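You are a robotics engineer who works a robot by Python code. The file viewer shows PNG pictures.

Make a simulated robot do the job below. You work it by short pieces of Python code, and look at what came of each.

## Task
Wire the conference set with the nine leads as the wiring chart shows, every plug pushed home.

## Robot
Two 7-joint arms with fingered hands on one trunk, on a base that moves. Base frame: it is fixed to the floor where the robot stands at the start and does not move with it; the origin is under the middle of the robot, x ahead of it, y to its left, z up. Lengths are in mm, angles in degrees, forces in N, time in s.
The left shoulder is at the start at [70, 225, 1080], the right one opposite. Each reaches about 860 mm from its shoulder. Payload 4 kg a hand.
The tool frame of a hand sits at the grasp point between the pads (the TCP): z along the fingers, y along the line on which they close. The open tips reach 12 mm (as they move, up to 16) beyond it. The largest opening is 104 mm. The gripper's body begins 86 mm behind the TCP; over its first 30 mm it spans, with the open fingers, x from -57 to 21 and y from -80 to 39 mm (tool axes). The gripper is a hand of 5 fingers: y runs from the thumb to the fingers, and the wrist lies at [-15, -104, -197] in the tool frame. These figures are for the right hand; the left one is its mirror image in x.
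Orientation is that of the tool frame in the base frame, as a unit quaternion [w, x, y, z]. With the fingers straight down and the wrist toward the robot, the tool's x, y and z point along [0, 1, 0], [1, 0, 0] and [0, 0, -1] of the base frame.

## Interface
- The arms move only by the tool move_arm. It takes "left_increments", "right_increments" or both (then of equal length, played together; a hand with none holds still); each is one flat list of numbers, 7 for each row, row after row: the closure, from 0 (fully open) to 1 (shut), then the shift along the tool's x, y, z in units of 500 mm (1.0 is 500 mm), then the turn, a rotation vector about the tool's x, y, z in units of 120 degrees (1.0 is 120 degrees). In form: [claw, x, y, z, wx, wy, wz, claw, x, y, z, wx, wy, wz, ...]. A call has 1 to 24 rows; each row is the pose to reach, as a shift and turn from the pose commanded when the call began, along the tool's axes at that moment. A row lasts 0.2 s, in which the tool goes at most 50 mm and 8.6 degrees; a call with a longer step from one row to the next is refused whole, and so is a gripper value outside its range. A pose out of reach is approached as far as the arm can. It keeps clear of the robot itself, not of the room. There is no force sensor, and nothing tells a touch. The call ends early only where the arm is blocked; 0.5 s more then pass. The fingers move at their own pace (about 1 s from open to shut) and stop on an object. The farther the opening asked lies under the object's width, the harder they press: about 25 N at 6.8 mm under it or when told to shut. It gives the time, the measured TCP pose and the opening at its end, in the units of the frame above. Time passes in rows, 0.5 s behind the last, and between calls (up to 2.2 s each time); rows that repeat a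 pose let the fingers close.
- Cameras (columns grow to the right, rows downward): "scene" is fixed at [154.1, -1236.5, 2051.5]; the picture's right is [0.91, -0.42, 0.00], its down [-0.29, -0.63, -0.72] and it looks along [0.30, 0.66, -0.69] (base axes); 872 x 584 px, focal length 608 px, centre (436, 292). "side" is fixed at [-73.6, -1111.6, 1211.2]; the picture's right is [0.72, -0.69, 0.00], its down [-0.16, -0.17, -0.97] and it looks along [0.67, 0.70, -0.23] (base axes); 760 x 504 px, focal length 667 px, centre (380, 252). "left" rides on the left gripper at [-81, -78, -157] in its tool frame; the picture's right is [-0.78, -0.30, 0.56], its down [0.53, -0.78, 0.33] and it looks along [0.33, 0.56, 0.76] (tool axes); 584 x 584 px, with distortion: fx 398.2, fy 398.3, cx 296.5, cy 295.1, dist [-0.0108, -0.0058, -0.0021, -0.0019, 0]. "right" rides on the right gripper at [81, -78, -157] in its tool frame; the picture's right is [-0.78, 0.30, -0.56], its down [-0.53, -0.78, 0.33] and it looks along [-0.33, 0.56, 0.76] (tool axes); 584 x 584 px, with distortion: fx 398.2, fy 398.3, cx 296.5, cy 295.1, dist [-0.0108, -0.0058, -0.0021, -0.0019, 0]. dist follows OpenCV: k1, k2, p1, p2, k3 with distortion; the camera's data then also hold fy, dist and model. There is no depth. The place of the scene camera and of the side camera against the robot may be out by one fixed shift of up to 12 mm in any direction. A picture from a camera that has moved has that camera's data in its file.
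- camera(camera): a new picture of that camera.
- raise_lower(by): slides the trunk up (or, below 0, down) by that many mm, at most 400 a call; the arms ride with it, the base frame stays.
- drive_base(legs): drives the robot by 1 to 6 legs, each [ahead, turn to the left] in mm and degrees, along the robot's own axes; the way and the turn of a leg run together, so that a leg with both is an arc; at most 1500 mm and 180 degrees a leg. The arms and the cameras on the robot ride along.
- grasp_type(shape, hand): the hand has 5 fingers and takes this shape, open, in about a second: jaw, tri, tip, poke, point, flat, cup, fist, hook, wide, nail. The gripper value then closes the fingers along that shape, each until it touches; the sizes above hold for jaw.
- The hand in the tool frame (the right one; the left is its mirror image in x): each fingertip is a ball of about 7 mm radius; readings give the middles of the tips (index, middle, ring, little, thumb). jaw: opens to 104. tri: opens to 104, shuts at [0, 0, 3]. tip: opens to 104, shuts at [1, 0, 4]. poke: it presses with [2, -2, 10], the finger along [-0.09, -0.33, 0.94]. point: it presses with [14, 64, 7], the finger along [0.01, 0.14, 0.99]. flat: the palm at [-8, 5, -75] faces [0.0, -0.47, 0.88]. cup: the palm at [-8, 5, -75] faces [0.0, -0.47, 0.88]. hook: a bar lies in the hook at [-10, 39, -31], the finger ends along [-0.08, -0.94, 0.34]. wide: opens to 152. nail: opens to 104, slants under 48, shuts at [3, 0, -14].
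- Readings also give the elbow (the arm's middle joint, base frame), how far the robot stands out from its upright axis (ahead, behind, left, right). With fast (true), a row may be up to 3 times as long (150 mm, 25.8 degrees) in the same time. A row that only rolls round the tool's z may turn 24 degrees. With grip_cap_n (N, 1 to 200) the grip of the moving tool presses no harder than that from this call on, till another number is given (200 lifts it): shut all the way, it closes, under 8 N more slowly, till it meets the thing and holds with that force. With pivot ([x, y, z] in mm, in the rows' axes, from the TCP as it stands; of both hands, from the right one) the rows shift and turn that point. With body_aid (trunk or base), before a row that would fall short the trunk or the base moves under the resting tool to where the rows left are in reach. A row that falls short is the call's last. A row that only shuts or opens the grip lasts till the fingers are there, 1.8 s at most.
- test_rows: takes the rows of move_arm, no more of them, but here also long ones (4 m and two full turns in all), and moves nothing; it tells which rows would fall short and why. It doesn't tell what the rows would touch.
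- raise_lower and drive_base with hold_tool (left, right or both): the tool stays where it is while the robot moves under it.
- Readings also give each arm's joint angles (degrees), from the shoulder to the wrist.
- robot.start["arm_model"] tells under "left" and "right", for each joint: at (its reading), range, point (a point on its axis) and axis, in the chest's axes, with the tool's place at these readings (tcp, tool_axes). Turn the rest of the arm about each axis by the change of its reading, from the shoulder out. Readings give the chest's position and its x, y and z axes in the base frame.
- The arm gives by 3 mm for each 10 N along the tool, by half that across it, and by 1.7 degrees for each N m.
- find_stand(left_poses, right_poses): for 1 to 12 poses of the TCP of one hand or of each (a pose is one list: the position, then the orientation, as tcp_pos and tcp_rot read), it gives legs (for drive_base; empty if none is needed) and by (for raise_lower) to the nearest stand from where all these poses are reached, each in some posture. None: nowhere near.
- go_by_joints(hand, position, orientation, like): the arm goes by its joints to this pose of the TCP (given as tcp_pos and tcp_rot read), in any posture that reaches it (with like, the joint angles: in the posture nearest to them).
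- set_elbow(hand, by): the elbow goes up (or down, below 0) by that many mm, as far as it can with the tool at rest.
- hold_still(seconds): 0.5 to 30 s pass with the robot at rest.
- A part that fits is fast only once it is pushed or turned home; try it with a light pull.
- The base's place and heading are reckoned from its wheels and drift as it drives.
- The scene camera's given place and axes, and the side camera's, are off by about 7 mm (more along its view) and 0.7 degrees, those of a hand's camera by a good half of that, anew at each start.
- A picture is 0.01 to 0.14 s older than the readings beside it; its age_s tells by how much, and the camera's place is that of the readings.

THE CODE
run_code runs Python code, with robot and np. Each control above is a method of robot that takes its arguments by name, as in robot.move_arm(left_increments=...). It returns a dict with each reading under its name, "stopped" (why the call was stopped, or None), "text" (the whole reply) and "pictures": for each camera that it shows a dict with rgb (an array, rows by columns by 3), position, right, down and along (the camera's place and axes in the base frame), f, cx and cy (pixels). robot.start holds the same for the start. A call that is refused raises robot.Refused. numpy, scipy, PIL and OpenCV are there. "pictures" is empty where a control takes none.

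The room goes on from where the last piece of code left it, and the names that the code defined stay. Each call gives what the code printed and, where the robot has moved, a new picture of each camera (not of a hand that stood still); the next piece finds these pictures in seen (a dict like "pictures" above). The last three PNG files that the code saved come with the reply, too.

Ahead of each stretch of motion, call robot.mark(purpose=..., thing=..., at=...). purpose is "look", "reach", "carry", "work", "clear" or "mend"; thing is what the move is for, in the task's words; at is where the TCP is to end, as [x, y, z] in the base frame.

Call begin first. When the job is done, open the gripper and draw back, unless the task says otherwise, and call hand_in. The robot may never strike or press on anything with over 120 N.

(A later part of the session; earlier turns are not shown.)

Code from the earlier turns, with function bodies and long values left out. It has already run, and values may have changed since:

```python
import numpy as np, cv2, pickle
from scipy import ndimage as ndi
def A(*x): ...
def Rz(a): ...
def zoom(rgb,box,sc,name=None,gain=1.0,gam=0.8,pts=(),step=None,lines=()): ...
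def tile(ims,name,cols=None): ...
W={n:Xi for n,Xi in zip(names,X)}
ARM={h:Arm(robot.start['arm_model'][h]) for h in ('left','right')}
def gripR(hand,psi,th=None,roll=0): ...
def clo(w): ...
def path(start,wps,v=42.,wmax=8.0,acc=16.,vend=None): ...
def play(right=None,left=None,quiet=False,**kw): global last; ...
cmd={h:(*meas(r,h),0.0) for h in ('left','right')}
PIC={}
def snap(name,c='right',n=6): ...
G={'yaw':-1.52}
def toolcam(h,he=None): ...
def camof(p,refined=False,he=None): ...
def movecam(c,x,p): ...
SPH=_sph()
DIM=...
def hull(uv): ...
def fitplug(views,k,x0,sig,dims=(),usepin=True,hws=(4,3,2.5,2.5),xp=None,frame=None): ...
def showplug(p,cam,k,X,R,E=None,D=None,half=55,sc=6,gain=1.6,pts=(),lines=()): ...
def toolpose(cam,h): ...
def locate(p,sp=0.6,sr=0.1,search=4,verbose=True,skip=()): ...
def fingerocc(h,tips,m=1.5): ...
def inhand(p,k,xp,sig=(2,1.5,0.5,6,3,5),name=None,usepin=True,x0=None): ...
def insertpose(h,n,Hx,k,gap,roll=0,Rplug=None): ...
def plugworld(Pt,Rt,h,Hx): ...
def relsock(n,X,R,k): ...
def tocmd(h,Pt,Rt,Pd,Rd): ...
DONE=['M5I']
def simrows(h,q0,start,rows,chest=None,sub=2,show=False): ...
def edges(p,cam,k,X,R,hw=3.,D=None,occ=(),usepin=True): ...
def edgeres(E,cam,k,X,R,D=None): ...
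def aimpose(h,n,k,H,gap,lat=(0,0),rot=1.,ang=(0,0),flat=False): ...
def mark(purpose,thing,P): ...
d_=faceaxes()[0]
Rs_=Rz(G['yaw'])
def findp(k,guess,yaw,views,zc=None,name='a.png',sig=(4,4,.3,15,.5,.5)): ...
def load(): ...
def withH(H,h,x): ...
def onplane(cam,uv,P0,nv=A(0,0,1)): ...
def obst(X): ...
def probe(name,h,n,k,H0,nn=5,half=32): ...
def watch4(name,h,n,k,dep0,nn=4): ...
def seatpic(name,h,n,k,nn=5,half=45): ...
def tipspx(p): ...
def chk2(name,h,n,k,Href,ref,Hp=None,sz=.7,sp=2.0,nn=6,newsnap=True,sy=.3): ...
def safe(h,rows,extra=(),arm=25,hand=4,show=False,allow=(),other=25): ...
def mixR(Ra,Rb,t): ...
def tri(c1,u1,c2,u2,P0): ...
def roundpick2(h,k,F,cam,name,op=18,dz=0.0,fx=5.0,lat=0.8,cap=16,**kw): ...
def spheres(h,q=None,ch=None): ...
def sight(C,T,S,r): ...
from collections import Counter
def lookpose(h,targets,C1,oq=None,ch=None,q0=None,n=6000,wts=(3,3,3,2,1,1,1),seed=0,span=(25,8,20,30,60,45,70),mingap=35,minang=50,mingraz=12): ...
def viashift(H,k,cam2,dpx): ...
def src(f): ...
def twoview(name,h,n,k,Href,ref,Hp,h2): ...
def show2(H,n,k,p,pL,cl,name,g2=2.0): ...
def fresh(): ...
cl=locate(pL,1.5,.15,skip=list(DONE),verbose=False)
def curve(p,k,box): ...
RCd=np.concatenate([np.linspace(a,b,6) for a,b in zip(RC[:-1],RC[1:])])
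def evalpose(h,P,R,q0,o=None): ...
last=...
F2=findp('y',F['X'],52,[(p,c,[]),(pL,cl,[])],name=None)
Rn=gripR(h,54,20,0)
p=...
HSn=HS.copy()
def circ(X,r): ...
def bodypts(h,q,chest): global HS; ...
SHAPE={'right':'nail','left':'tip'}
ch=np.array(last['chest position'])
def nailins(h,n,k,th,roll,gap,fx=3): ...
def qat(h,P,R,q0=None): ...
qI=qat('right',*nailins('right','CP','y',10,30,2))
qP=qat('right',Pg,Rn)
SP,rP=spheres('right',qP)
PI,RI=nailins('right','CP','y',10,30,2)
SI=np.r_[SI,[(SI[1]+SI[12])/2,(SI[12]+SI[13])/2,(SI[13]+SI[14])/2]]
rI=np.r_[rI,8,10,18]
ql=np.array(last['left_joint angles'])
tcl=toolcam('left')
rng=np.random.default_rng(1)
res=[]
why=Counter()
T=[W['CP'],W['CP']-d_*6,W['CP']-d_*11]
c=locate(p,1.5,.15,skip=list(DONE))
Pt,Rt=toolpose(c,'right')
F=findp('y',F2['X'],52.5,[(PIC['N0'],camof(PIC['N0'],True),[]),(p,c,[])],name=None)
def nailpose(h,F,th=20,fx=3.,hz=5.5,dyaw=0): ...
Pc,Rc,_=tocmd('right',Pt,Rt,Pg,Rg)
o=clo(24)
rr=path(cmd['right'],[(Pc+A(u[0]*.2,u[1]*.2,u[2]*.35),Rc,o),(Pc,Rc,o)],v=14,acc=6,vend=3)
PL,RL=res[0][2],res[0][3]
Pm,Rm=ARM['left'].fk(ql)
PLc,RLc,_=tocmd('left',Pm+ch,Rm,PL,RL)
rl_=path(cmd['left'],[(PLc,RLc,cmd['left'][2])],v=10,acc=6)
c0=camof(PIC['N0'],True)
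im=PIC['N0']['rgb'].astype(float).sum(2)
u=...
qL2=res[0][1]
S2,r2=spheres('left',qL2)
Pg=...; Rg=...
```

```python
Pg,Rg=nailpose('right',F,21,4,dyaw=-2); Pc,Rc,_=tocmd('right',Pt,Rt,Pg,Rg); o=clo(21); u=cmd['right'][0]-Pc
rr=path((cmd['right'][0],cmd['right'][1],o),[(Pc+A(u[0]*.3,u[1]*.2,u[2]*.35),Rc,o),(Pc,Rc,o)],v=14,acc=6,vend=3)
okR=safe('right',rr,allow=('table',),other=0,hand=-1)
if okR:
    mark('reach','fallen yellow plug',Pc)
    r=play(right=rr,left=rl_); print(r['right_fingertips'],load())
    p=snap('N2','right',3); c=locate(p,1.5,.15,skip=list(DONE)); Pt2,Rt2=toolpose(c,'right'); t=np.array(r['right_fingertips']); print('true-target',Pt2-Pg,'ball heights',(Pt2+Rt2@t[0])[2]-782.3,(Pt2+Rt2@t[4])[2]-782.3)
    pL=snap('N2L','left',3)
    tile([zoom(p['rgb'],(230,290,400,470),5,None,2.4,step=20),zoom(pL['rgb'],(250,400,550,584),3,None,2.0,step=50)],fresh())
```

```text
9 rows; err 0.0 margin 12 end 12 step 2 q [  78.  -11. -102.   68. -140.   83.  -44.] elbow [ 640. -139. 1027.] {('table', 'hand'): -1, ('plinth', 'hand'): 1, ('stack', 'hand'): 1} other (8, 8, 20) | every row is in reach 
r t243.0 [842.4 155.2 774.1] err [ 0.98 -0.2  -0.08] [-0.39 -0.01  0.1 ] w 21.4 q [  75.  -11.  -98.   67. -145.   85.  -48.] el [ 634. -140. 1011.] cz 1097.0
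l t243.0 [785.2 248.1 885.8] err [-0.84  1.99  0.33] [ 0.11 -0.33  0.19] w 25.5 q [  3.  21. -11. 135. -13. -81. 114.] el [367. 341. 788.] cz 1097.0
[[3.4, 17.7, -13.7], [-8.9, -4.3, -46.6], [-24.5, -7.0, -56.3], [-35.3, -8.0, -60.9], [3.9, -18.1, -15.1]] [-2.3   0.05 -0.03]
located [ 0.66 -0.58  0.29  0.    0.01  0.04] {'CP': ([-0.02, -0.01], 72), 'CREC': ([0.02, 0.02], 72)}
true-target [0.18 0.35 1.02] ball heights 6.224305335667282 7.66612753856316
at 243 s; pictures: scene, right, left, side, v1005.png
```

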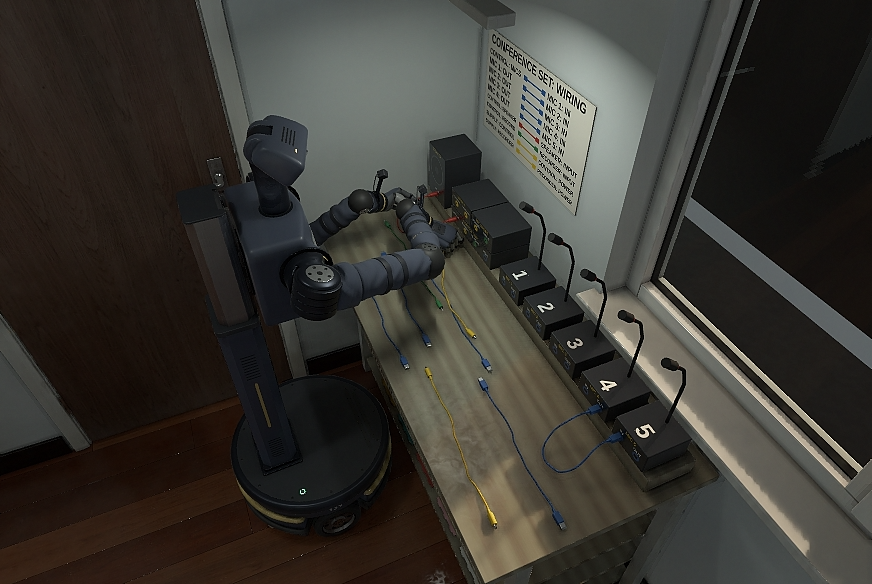

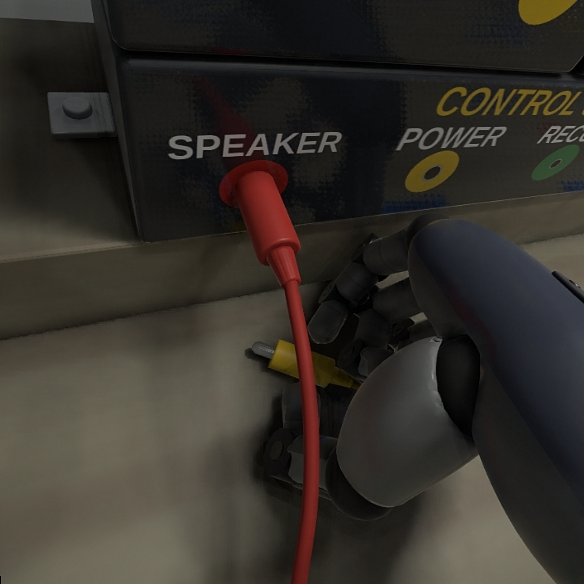

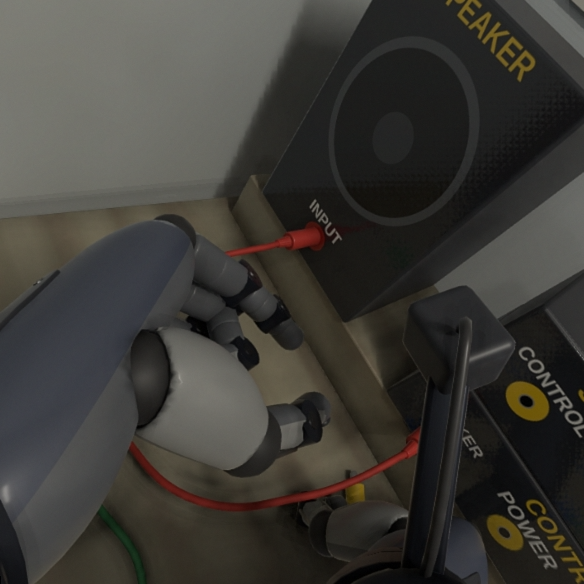

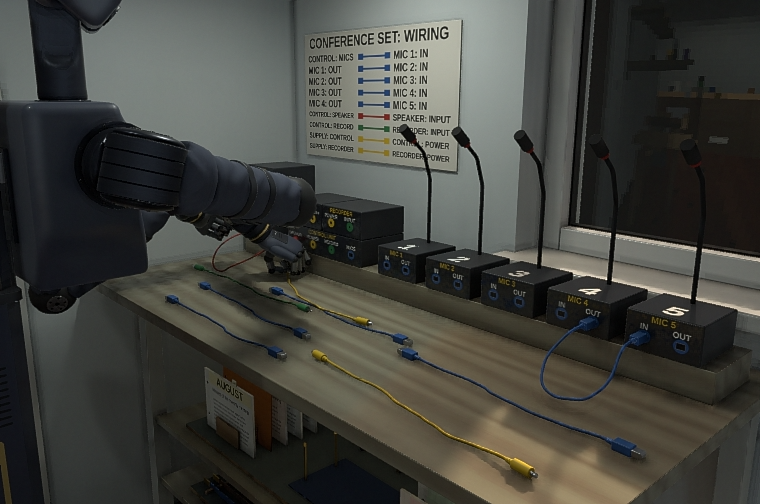

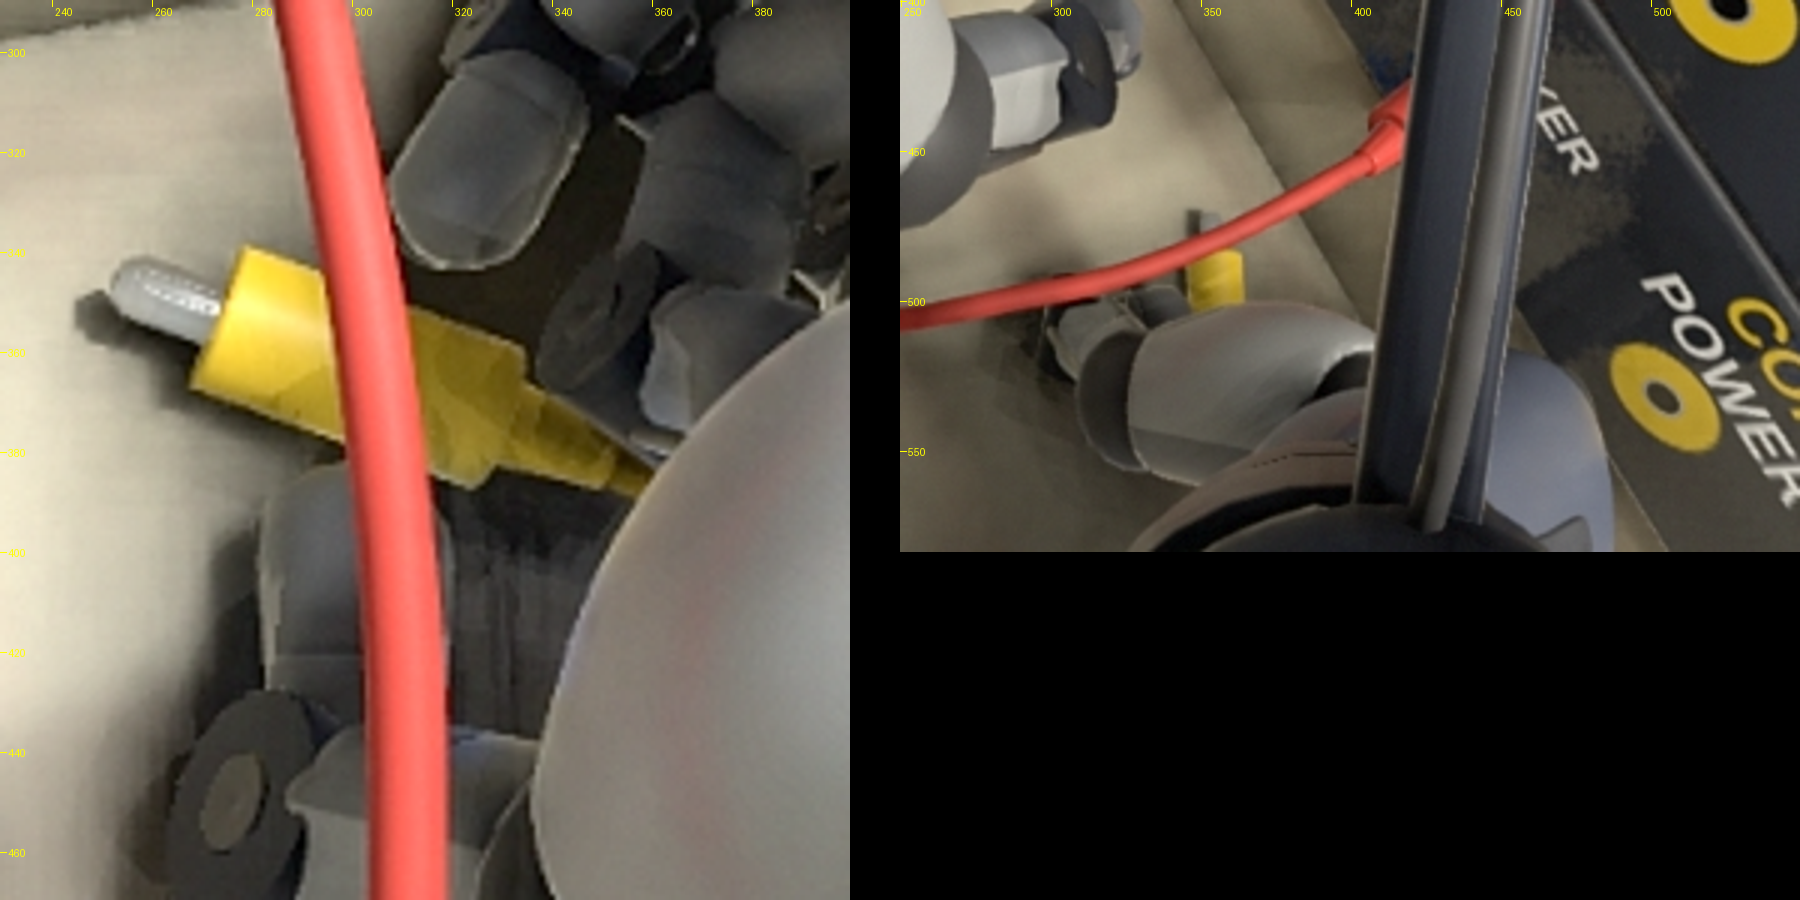

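```python
Pc,Rc,o=cmd['right']
r=play(right=[(Pc+A(0,0,-1.3),Rc,o),(Pc+A(0,0,-1.3),Rc,1.0)],grip_cap_n=5); print(r['right_fingertips'],load())
p=snap('N3','right',3); c=locate(p,1.5,.15,skip=list(DONE)); Pt2,Rt2=toolpose(c,'right'); t=np.array(r['right_fingertips']); print('true-target',Pt2-Pg,'ball heights',(Pt2+Rt2@t[0])[2]-782.3,(Pt2+Rt2@t[4])[2]-782.3,'sep',np.linalg.norm(t[0]-t[4]))
pL=snap('N3L','left',3)
tile([zoom(p['rgb'],(230,290,400,470),5,None,2.4,step=20),zoom(pL['rgb'],(290,450,410,560),7,None,2.0,step=20)],fresh())
```

```text
r t244.5 [841.8 155.  772.9] err [ 0.38 -0.4   0.02] [-0.25 -0.09  0.26] w 9.1 q [  74.  -11.  -98.   67. -145.   85.  -47.] el [ 637. -144. 1008.] cz 1097.1
[[4.0, 10.9, -13.8], [-8.6, -3.9, -52.1], [-25.5, -7.4, -60.4], [-35.9, -7.6, -65.8], [3.0, -14.4, -15.7]] [-2.87 -1.1  -0.03]
located [-0.26 -0.2  -0.8   0.    0.    0.03] {'CP': ([-0.01, -0.02], 72), 'CREC': ([0.01, 0.02], 72)}
true-target [-0.05 -0.48 -0.27] ball heights 5.246463033132159 6.588820891953219 sep 25.390943267236057
at 244 s; pictures: scene, right, side, v1006.png
```

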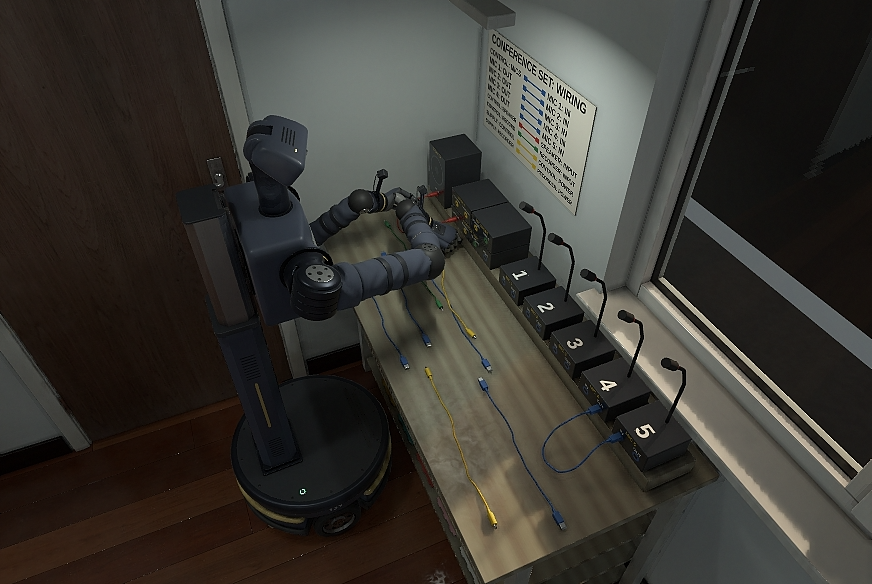

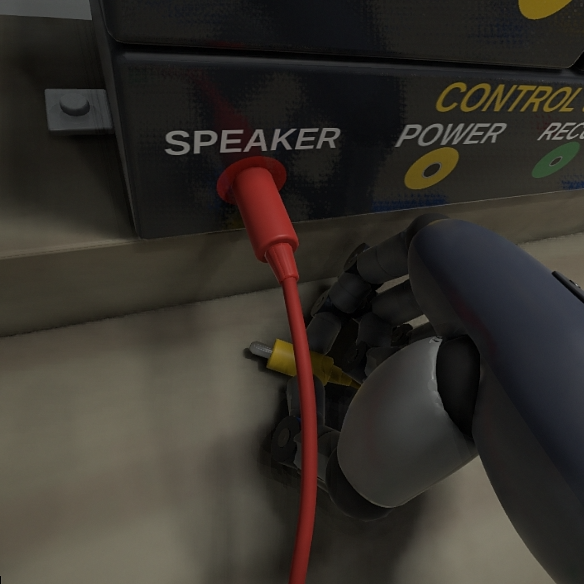

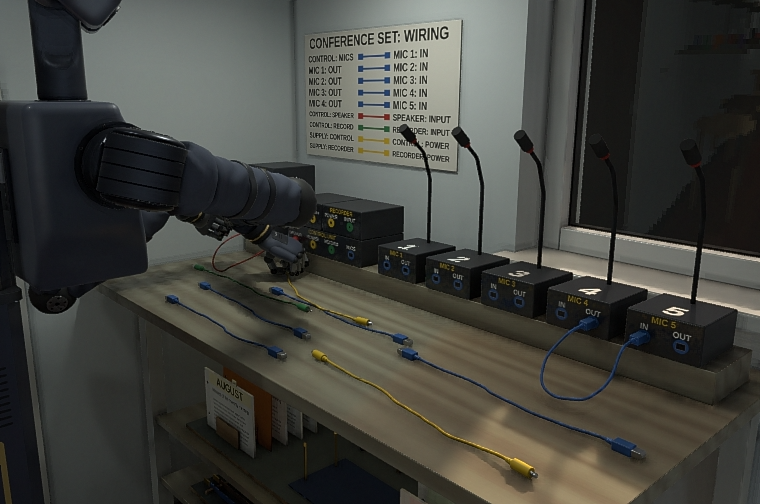

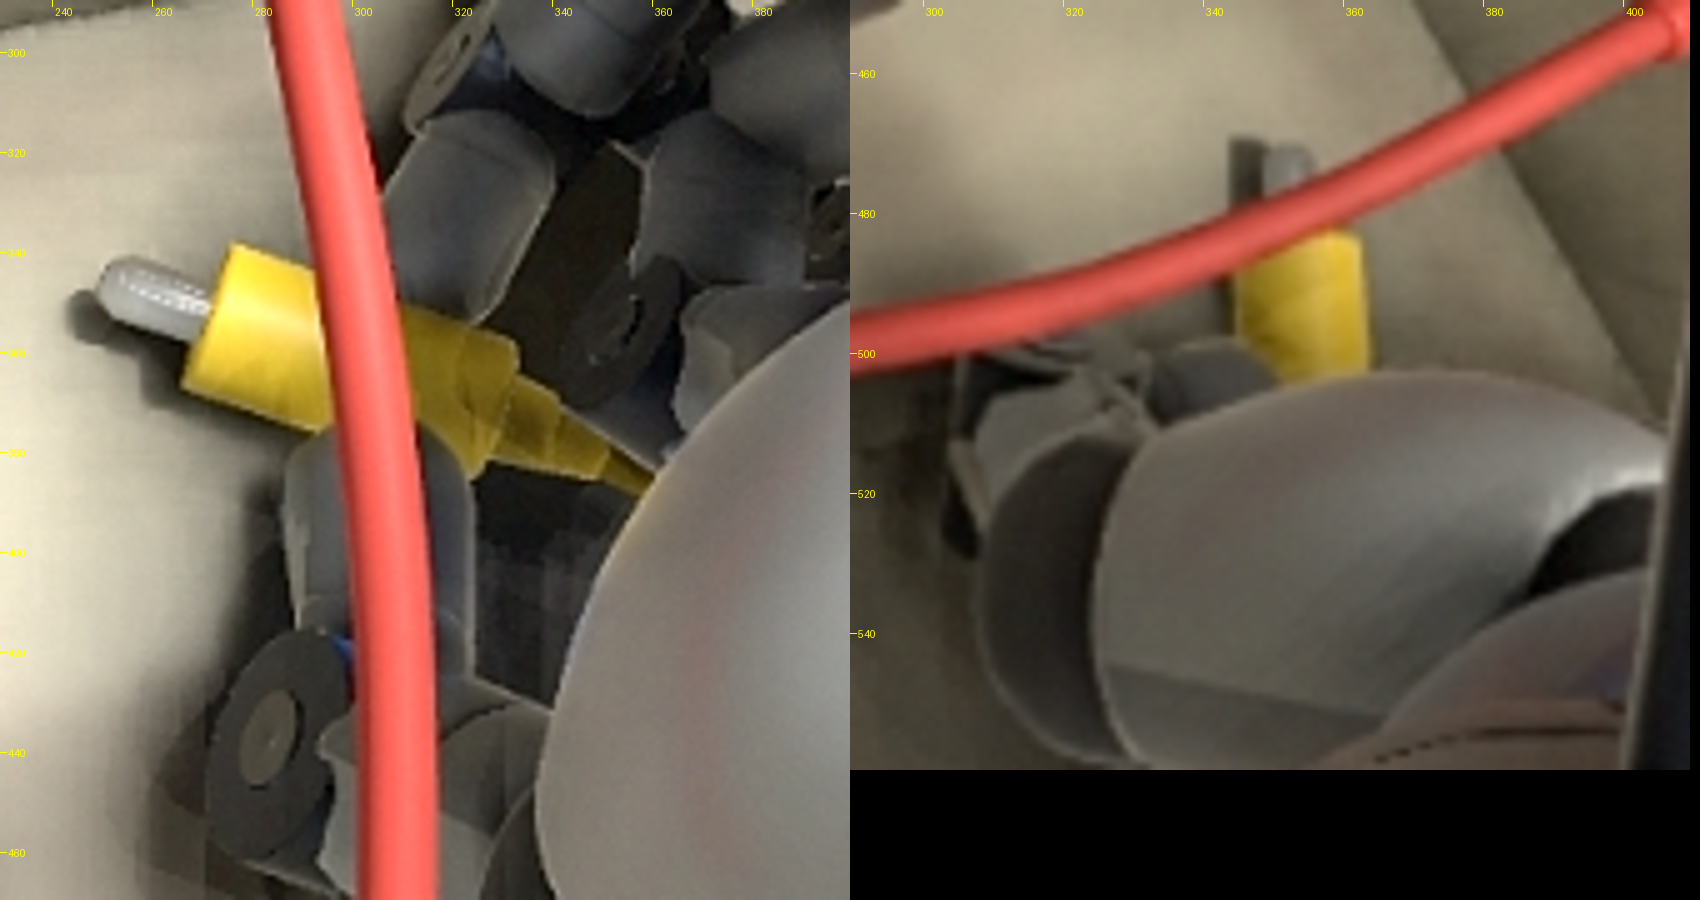

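```python
TH=21.
Rw=Rt2@gripR('right',0).T; xin=np.r_[Rw.T@(F['X']-Pt2),2,0,0]; print(xin)
H=inhand(p,'y',xin,sig=(1.5,1.5,.4,4,1.5,.01)); H0n=H['x'].copy(); PIC['Nref']=p
P0,R0,_=cmd['right']
Ph,Rh=insertpose('right','CP',H0n,'y',42,roll=30); Ph=Ph+A(0,-2,-1)
b=Rz(52)@A(-1,0,0)
rows=path(cmd['right'],[(P0+A(0,0,12)+b*2,R0,1.),(P0+A(0,-4,30)+b*22,mixR(R0,Rh,.15),1.),((P0+Ph)/2+A(-14,-12,8),mixR(R0,Rh,.55),1.),(Ph,Rh,1.)],v=22,acc=5)
out=simrows('right',last['right_joint angles'],cmd['right'],rows,sub=1)
print([round((np.linalg.norm(spheres('right',o[0])[0][:,None]-RCd[None],axis=2)-HSn[:,3][:,None].max()*0-spheres('right',o[0])[1][:,None]-2.3).min()) for o in out])
ok=safe('right',rows,allow=('table','plinth','stack'),other=10); print([np.round(r[0]-P0) for r in rows[:5]])
tile([H['im']],fresh())
```

```text
[ 1.88  1.36 15.24  2.    0.    0.  ]
in hand [ 2.03  2.16 15.36  3.17 -0.4  -0.  ] sd [0.11 0.2  0.38 0.81 1.37 0.01] mad 0.17 102 tip [23.69  3.36 15.21]
[6, 4, 9, 21, 21, 22, 23, 25, 28, 32, 36, 38, 39]
13 rows; err 0.0 margin 7 end 7 step 6 q [  70.   -6.  -72.   75. -133.  108.   -4.] elbow [ 636. -169.  989.] {('table', 'hand'): 0, ('plinth', 'hand'): 1, ('stack', 'hand'): 1} other (21, 0, 19) | every row is in reach 
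[array([-0., -0.,  3.]), array([-1., -1., 10.]), array([-5., -8., 20.]), array([-12., -20.,  29.]), array([-19., -26.,  34.])]
at 244 s; pictures: scene, side, v1007.png
```

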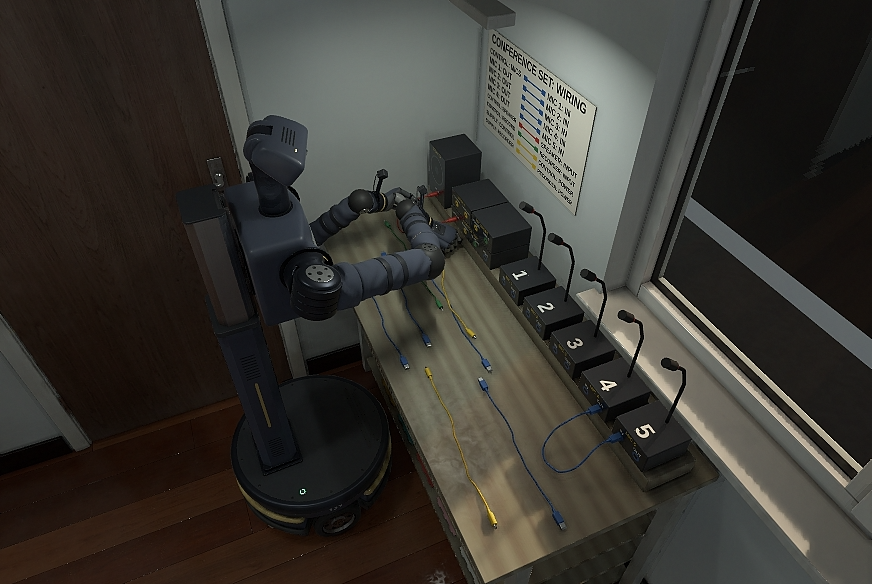

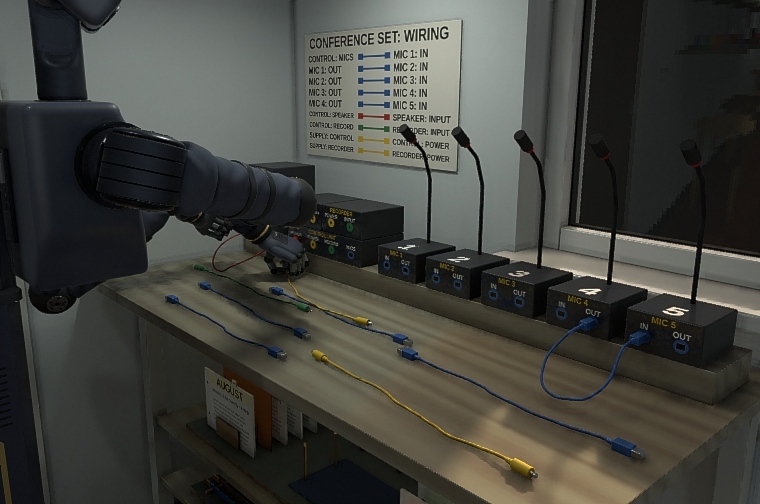

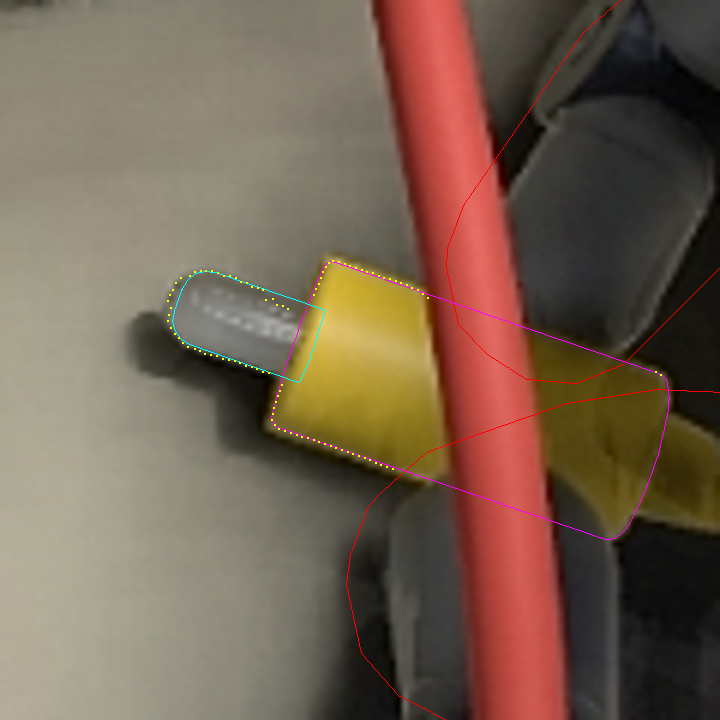

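```python
_fingerocc0=fingerocc
print(SPH.shape)
def fingerocc(h,tips,m=1.5):
    if SHAPE[h]!='nail': return _fingerocc0(h,tips,m)
    tc=toolcam(h); t=np.array(tips); sg=1 if h=='right' else -1; S=SPH/np.linalg.norm(SPH,axis=1).max(); out=[]
    for c,r,e in ((t[0],6.6+m*.6,A(0,18,-5)),(t[4],7.3+m*.6,A(0,-22,-4))):
        out.append(hull(np.concatenate([tc.proj(c+S*r),tc.proj(c+e+S*(r+1))])))
    return out
mark('carry','yellow plug to CONTROL POWER',Ph)
r=play(right=rows,grip_cap_n=8); t=np.array(r['right_fingertips']); print(t[0],t[4],np.linalg.norm(t[0]-t[4]))
def nchk(name,h,n,k,Hp,sig=(1.5,1,.7,5,5,.01),nn=5,usepin=True):
    p=snap(name,h,nn); cam=locate(p,1.5,0.15,search=4,skip=list(DONE),verbose=False); Pt,Rt=toolpose(cam,h)
    Hn=inhand(p,k,Hp,sig=sig,usepin=usepin); X,R=plugworld(Pt,Rt,h,Hn['x']); rel=relsock(n,X,R,k); t=np.array(last[h+'_fingertips']); m=gripR(h,0)@((t[0]+t[4])/2)
    print('  true-cmd',Rs_.T@(Pt-cmd[h][0]),'load',load(),list(p['rings']),'sep %.1f'%np.linalg.norm(t[0]-t[4]),'plug-pinch',Hn['x'][:3]-m,'\n  TIP',n,rel[0],'ang',rel[1])
    c=(cam.proj(W[n])+cam.proj(X))/2; hw=max(55,abs(cam.proj(W[n])[0]-c[0])+32); g=200/np.percentile(p['rgb'][330:430,200:400],98)
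    tile([Hn['im'],zoom(p['rgb'],(c[0]-hw,c[1]-45,c[0]+hw,c[1]+45),min(8,500/hw),None,g,step=10,pts=[tuple(cam.proj(W[n]))])],fresh()); Hn.update(Pt=Pt,Rt=Rt,rel=rel,Xw=X,Rw=R,cam=cam); return Hn
H=nchk('N4','right','CP','y',H0n)
```

```text
(66, 3)
r t247.4 [811.7 112.  840.3] err [-0.81 -0.74  0.56] [-0.18 -0.2   0.24] w 7.5 q [  82.   -4.  -88.   74. -115.   97.    3.] el [ 652. -180. 1048.] cz 1095.4
[  4.7  10.8 -13.1] [  1.9 -14.1 -15.3] 25.153329799452
in hand [ 2.24  3.05 15.14  5.03 -4.21 -0.  ] sd [0.13 0.27 0.55 1.03 2.12 0.01] mad 0.10 123 tip [23.8   4.95 13.55]
  true-cmd [-0.07  1.17  0.95] load [-2.87 -1.1  -0.03] ['CP', 'SUPR', 'CREC', 'RECP'] sep 25.2 plug-pinch [4.25 1.4  0.71] 
  TIP CP [-41.81   1.61  -0.62] ang [ 4.   -2.23 29.84]
at 248 s; pictures: scene, right, side, v1008.png
```

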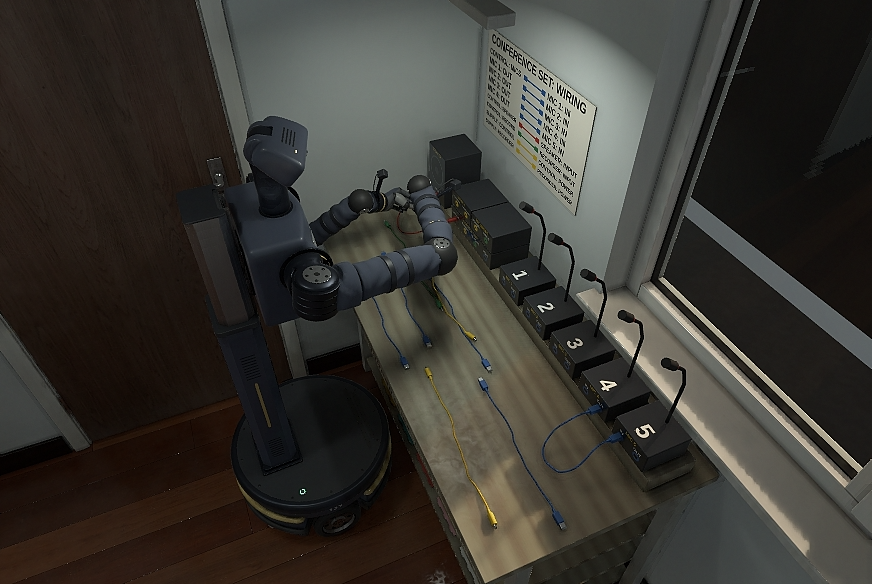

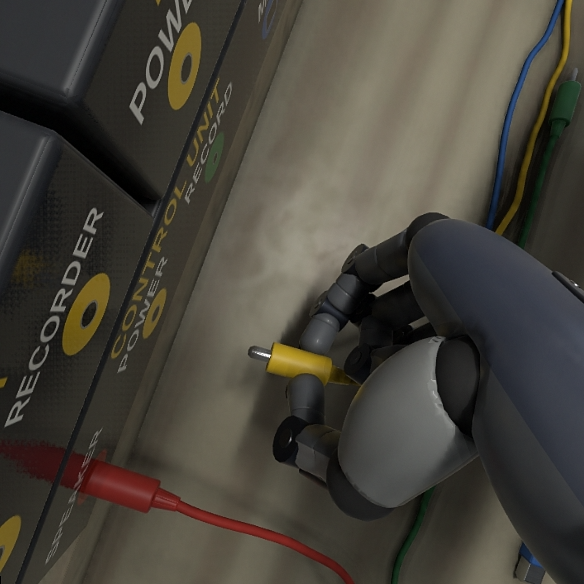

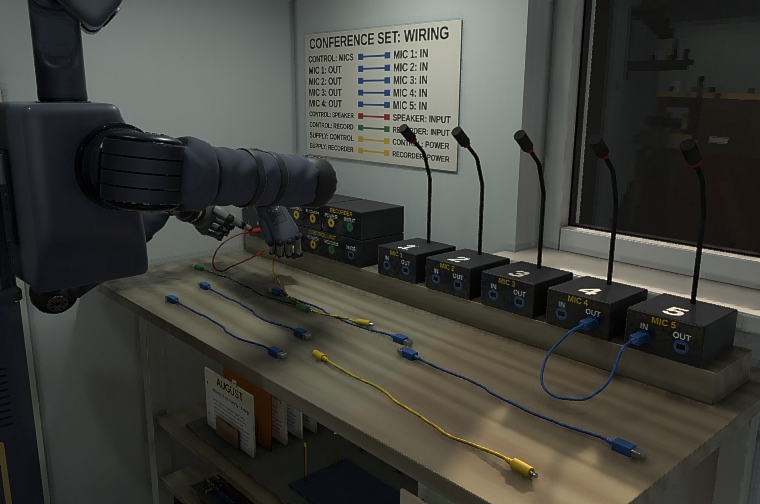

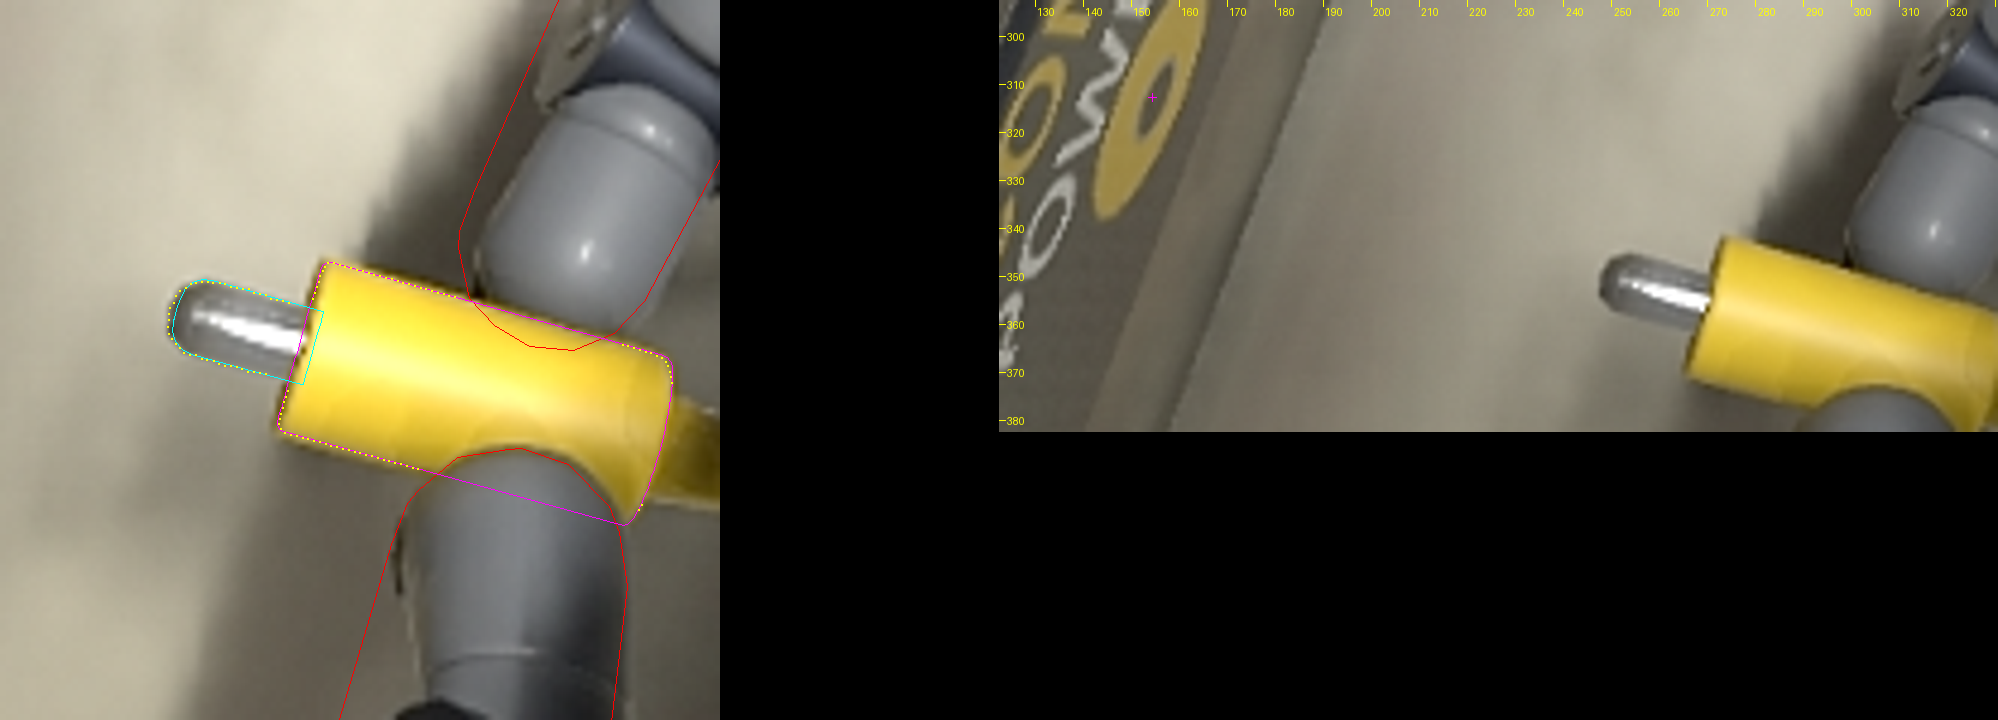

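```python
Hn=inhand(PIC['N4'],'y',np.r_[H['x'][:2],15.2,3,0,0],sig=(1.5,1,.25,4,.8,.01)); H=withH(H,'right',Hn['x']); print(relsock('CP',H['Xw'],H['Rw'],'y'))
Pa,Ra,_=aimpose('right','CP','y',H,5.5)
rows=path(cmd['right'],[(Pa,Ra,1.)],v=14,acc=6,vend=3)
if safe('right',rows):
    play(right=rows)
    H=nchk('N5','right','CP','y',H['x'],sig=(1.5,1,.25,4,.8,.01))
    pL=snap('N5L','left',5); cl=locate(pL,1.5,.15,skip=list(DONE)); show2(H,'CP','y',PIC['N5'],pL,cl,fresh())
```

```text
in hand [ 2.04  3.04 15.16  6.75 -0.24 -0.  ] sd [0.12 0.13 0.24 0.49 0.78 0.01] mad 0.07 123 tip [23.59  5.59 15.07]
(array([-42.  ,   1.42,   1.01]), array([ 3.52,  2.07, 29.78]))
6 rows; err 0.0 margin 15 end 15 step 4 q [  82.   -8.  -87.   62. -114.   96.   -2.] elbow [ 649. -159. 1053.] {('plinth', 'hand'): 28, ('stack', 'hand'): 20} other None | every row is in reach 
r t249.0 [849.1 112.3 839.7] err [0.38 0.54 0.12] [-0.03 -0.22  0.47] w 7.5 q [  82.   -8.  -87.   62. -114.   96.   -2.] el [ 647. -160. 1053.] cz 1095.4
in hand [ 2.54  2.59 15.19  2.71 -0.27 -0.  ] sd [0.1  0.14 0.24 0.52 0.77 0.01] mad 0.08 109 tip [24.22  3.61 15.09]
  true-cmd [-0.24  1.36  0.23] load [-3.45  0.05 -0.03] [] sep 23.6 plug-pinch [3.89 1.69 0.23] 
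  TIP CP [-5.3  -1.63 -1.72] ang [-3.52 -2.02 29.96]
located [ 0.08  0.76 -0.21 -0.    0.    0.01] {'SUPC': ([0.0, 0.0], 72)}
at 250 s; pictures: scene, right, side, v1009.png, v1010.png
```

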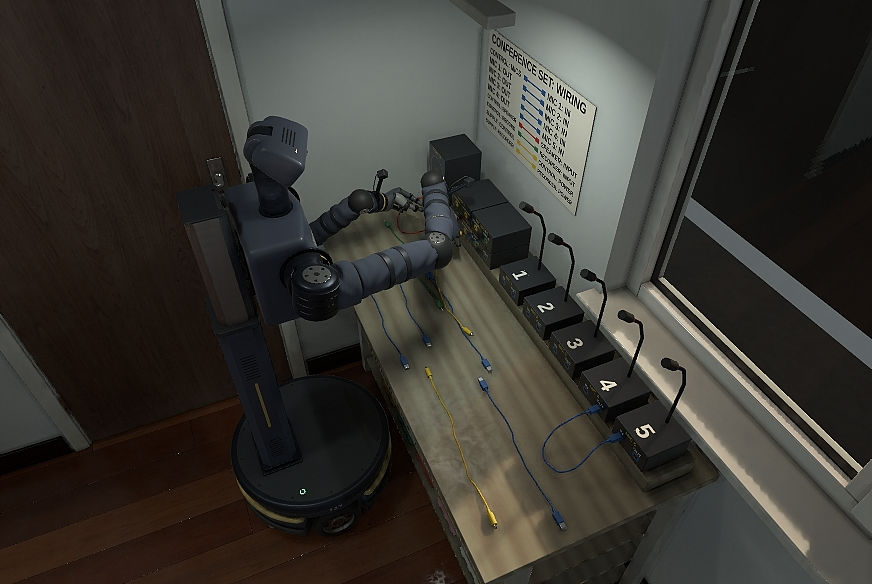

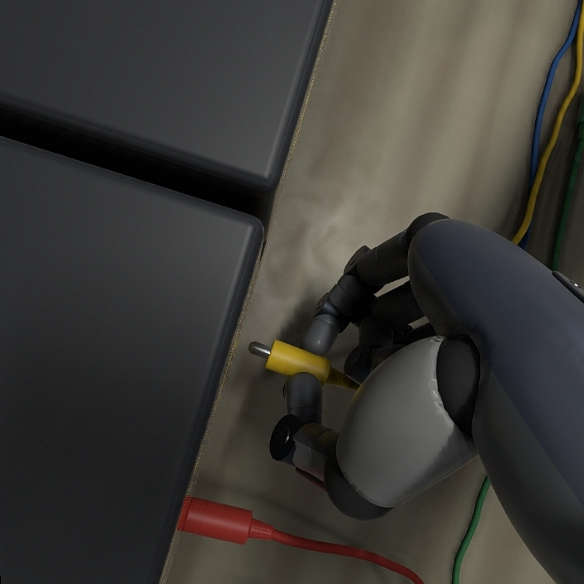

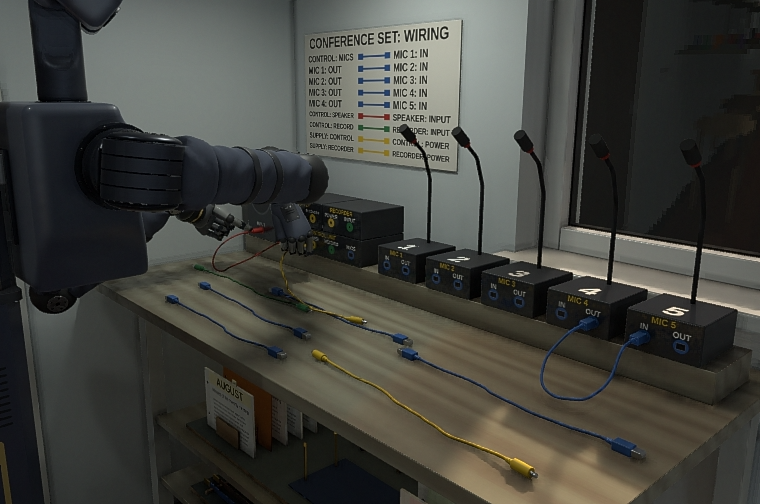

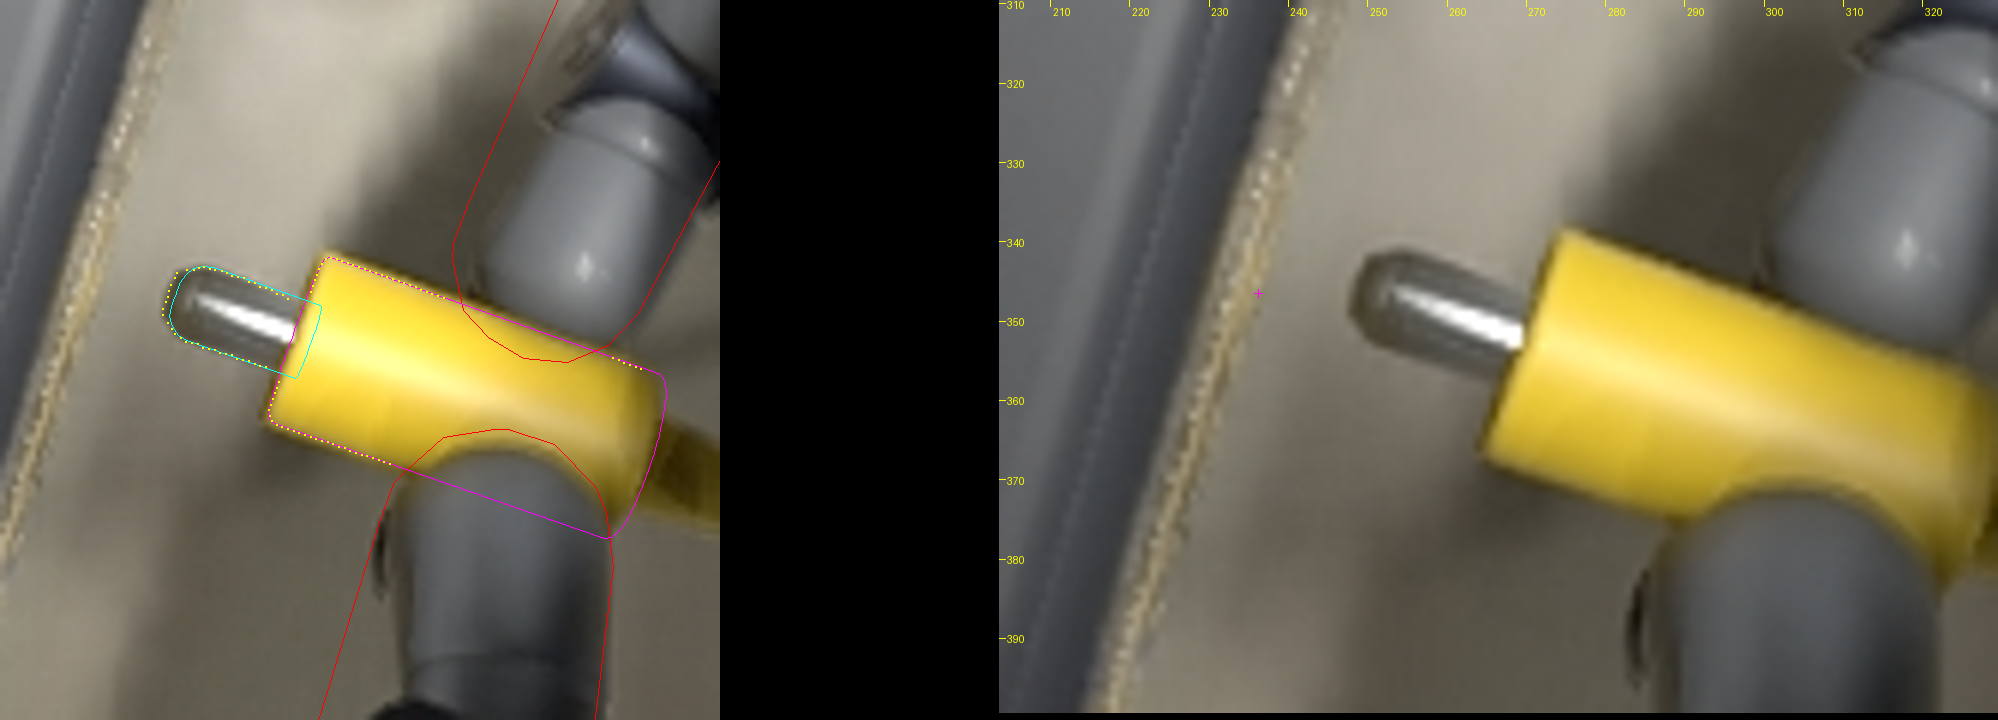

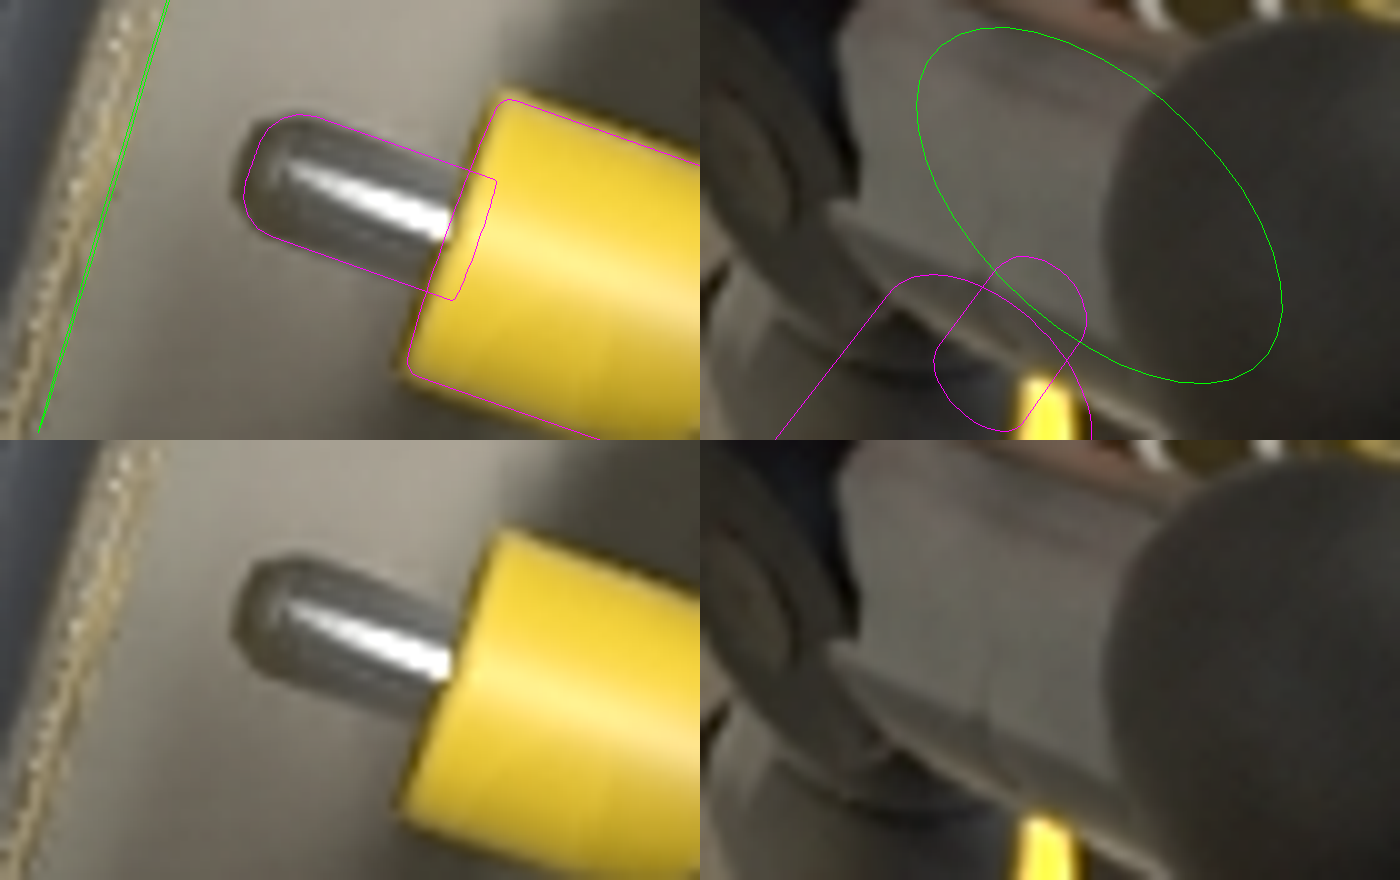

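```python
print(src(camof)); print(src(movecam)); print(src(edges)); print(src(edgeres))
p4,p5=PIC['N4'],PIC['N5']; c4=camof(p4,True); c5=camof(p5,True)
Xr=W['CSPK']-d_*DIM['r']['L']
ims=[]
for p,c in((p4,c4),(p5,c5)):
    Fr=fitplug([(p,c,[])],'r',np.r_[Xr,G['yaw'],0,0],(2,2,.01,.3,.3,.01),usepin=False,hws=(3,2.5,2)); print(Rs_.T@(Fr['X']-Xr),Fr['mad'],c.C)
    ims.append(showplug(p,c,'r',Fr['X'],Fr['R'],Fr['Es'][0],half=50,sc=6))
tile(ims,fresh())
```

```text
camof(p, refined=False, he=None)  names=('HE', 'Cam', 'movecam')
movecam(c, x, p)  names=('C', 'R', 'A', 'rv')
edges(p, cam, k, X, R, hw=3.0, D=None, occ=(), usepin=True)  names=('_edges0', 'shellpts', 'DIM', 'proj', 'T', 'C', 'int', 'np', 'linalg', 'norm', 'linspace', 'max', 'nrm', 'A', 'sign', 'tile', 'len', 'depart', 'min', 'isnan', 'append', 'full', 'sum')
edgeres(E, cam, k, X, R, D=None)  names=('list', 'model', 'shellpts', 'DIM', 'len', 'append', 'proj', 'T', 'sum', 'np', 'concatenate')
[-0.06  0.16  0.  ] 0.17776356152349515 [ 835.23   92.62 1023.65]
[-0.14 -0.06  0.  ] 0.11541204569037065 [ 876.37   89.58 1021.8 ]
at 250 s; pictures: v1011.png
```

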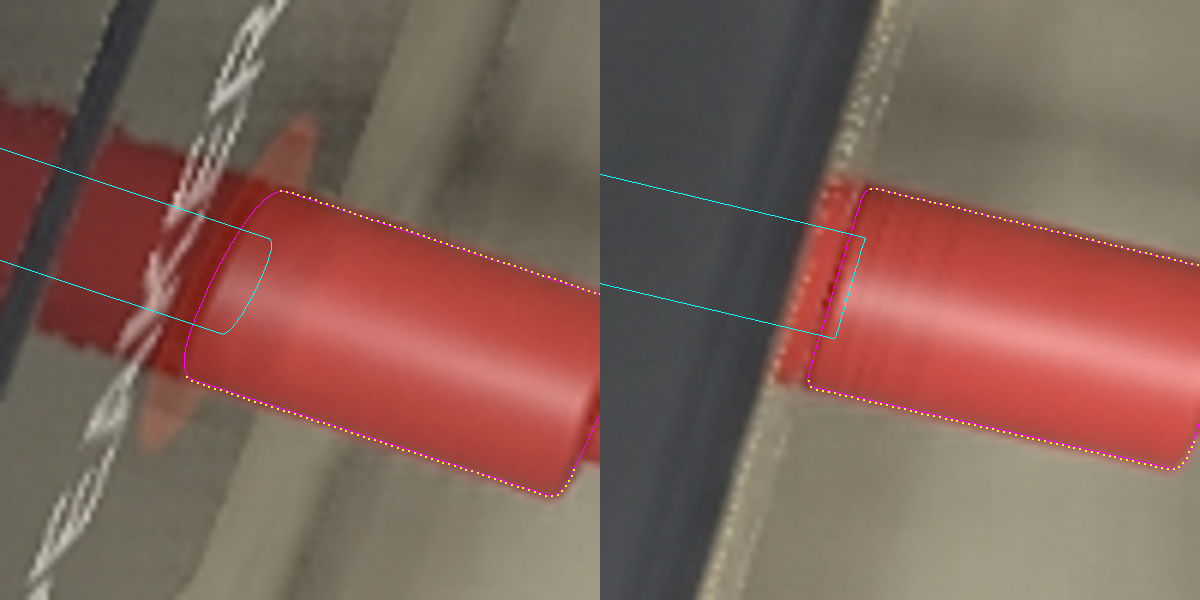

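```python
Pa,Ra,_=aimpose('right','CP','y',H,2.8,rot=.8)
mark('work','yellow plug into CONTROL POWER',Pa+d_*12)
play(right=[(Pa,Ra,1.)],grip_cap_n=17)
H=nchk('N6','right','CP','y',H['x'],sig=(1.5,1,.25,4,.8,.01))
def redfix(p,n='CSPK',k='r'):
    c=camof(p,True); Xr=W[n]-d_*DIM[k]['L']; Fr=fitplug([(p,c,[])],k,np.r_[Xr,G['yaw'],0,0],(2,2,.01,.3,.3,.01),usepin=False,hws=(3,2.5,2)); print('seated plug seen at',Rs_.T@(Fr['X']-Xr),'mad %.2f'%Fr['mad'])
redfix(PIC['N6'])
tile([zoom(PIC[n]['rgb'],(240,328,340,395),6,None,200/np.percentile(PIC[n]['rgb'][330:430,200:400],98)) for n in('N3','N4','N5','N6')],fresh(),cols=2)
```

```text
r t250.3 [852.9 112.8 840.2] err [ 1.59  0.67 -0.42] [-0.13 -0.12  0.26] w 6.4 q [  83.   -7.  -88.   63. -115.   94.   -4.] el [ 649. -164. 1055.] cz 1095.4
in hand [ 1.91  3.08 15.19  4.85 -0.45 -0.  ] sd [0.1  0.14 0.24 0.6  0.78 0.01] mad 0.06 105 tip [23.53  4.92 15.02]
  true-cmd [0.63 1.5  0.91] load [-4.59  0.05 -0.03] [] sep 22.3 plug-pinch [4.36 1.28 0.86] 
  TIP CP [-2.5   1.34  1.24] ang [ 1.2   0.37 29.92]
seated plug seen at [-0.28  0.52  0.  ] mad 0.16
at 250 s; pictures: scene, right, side, v1012.png, v1013.png
```

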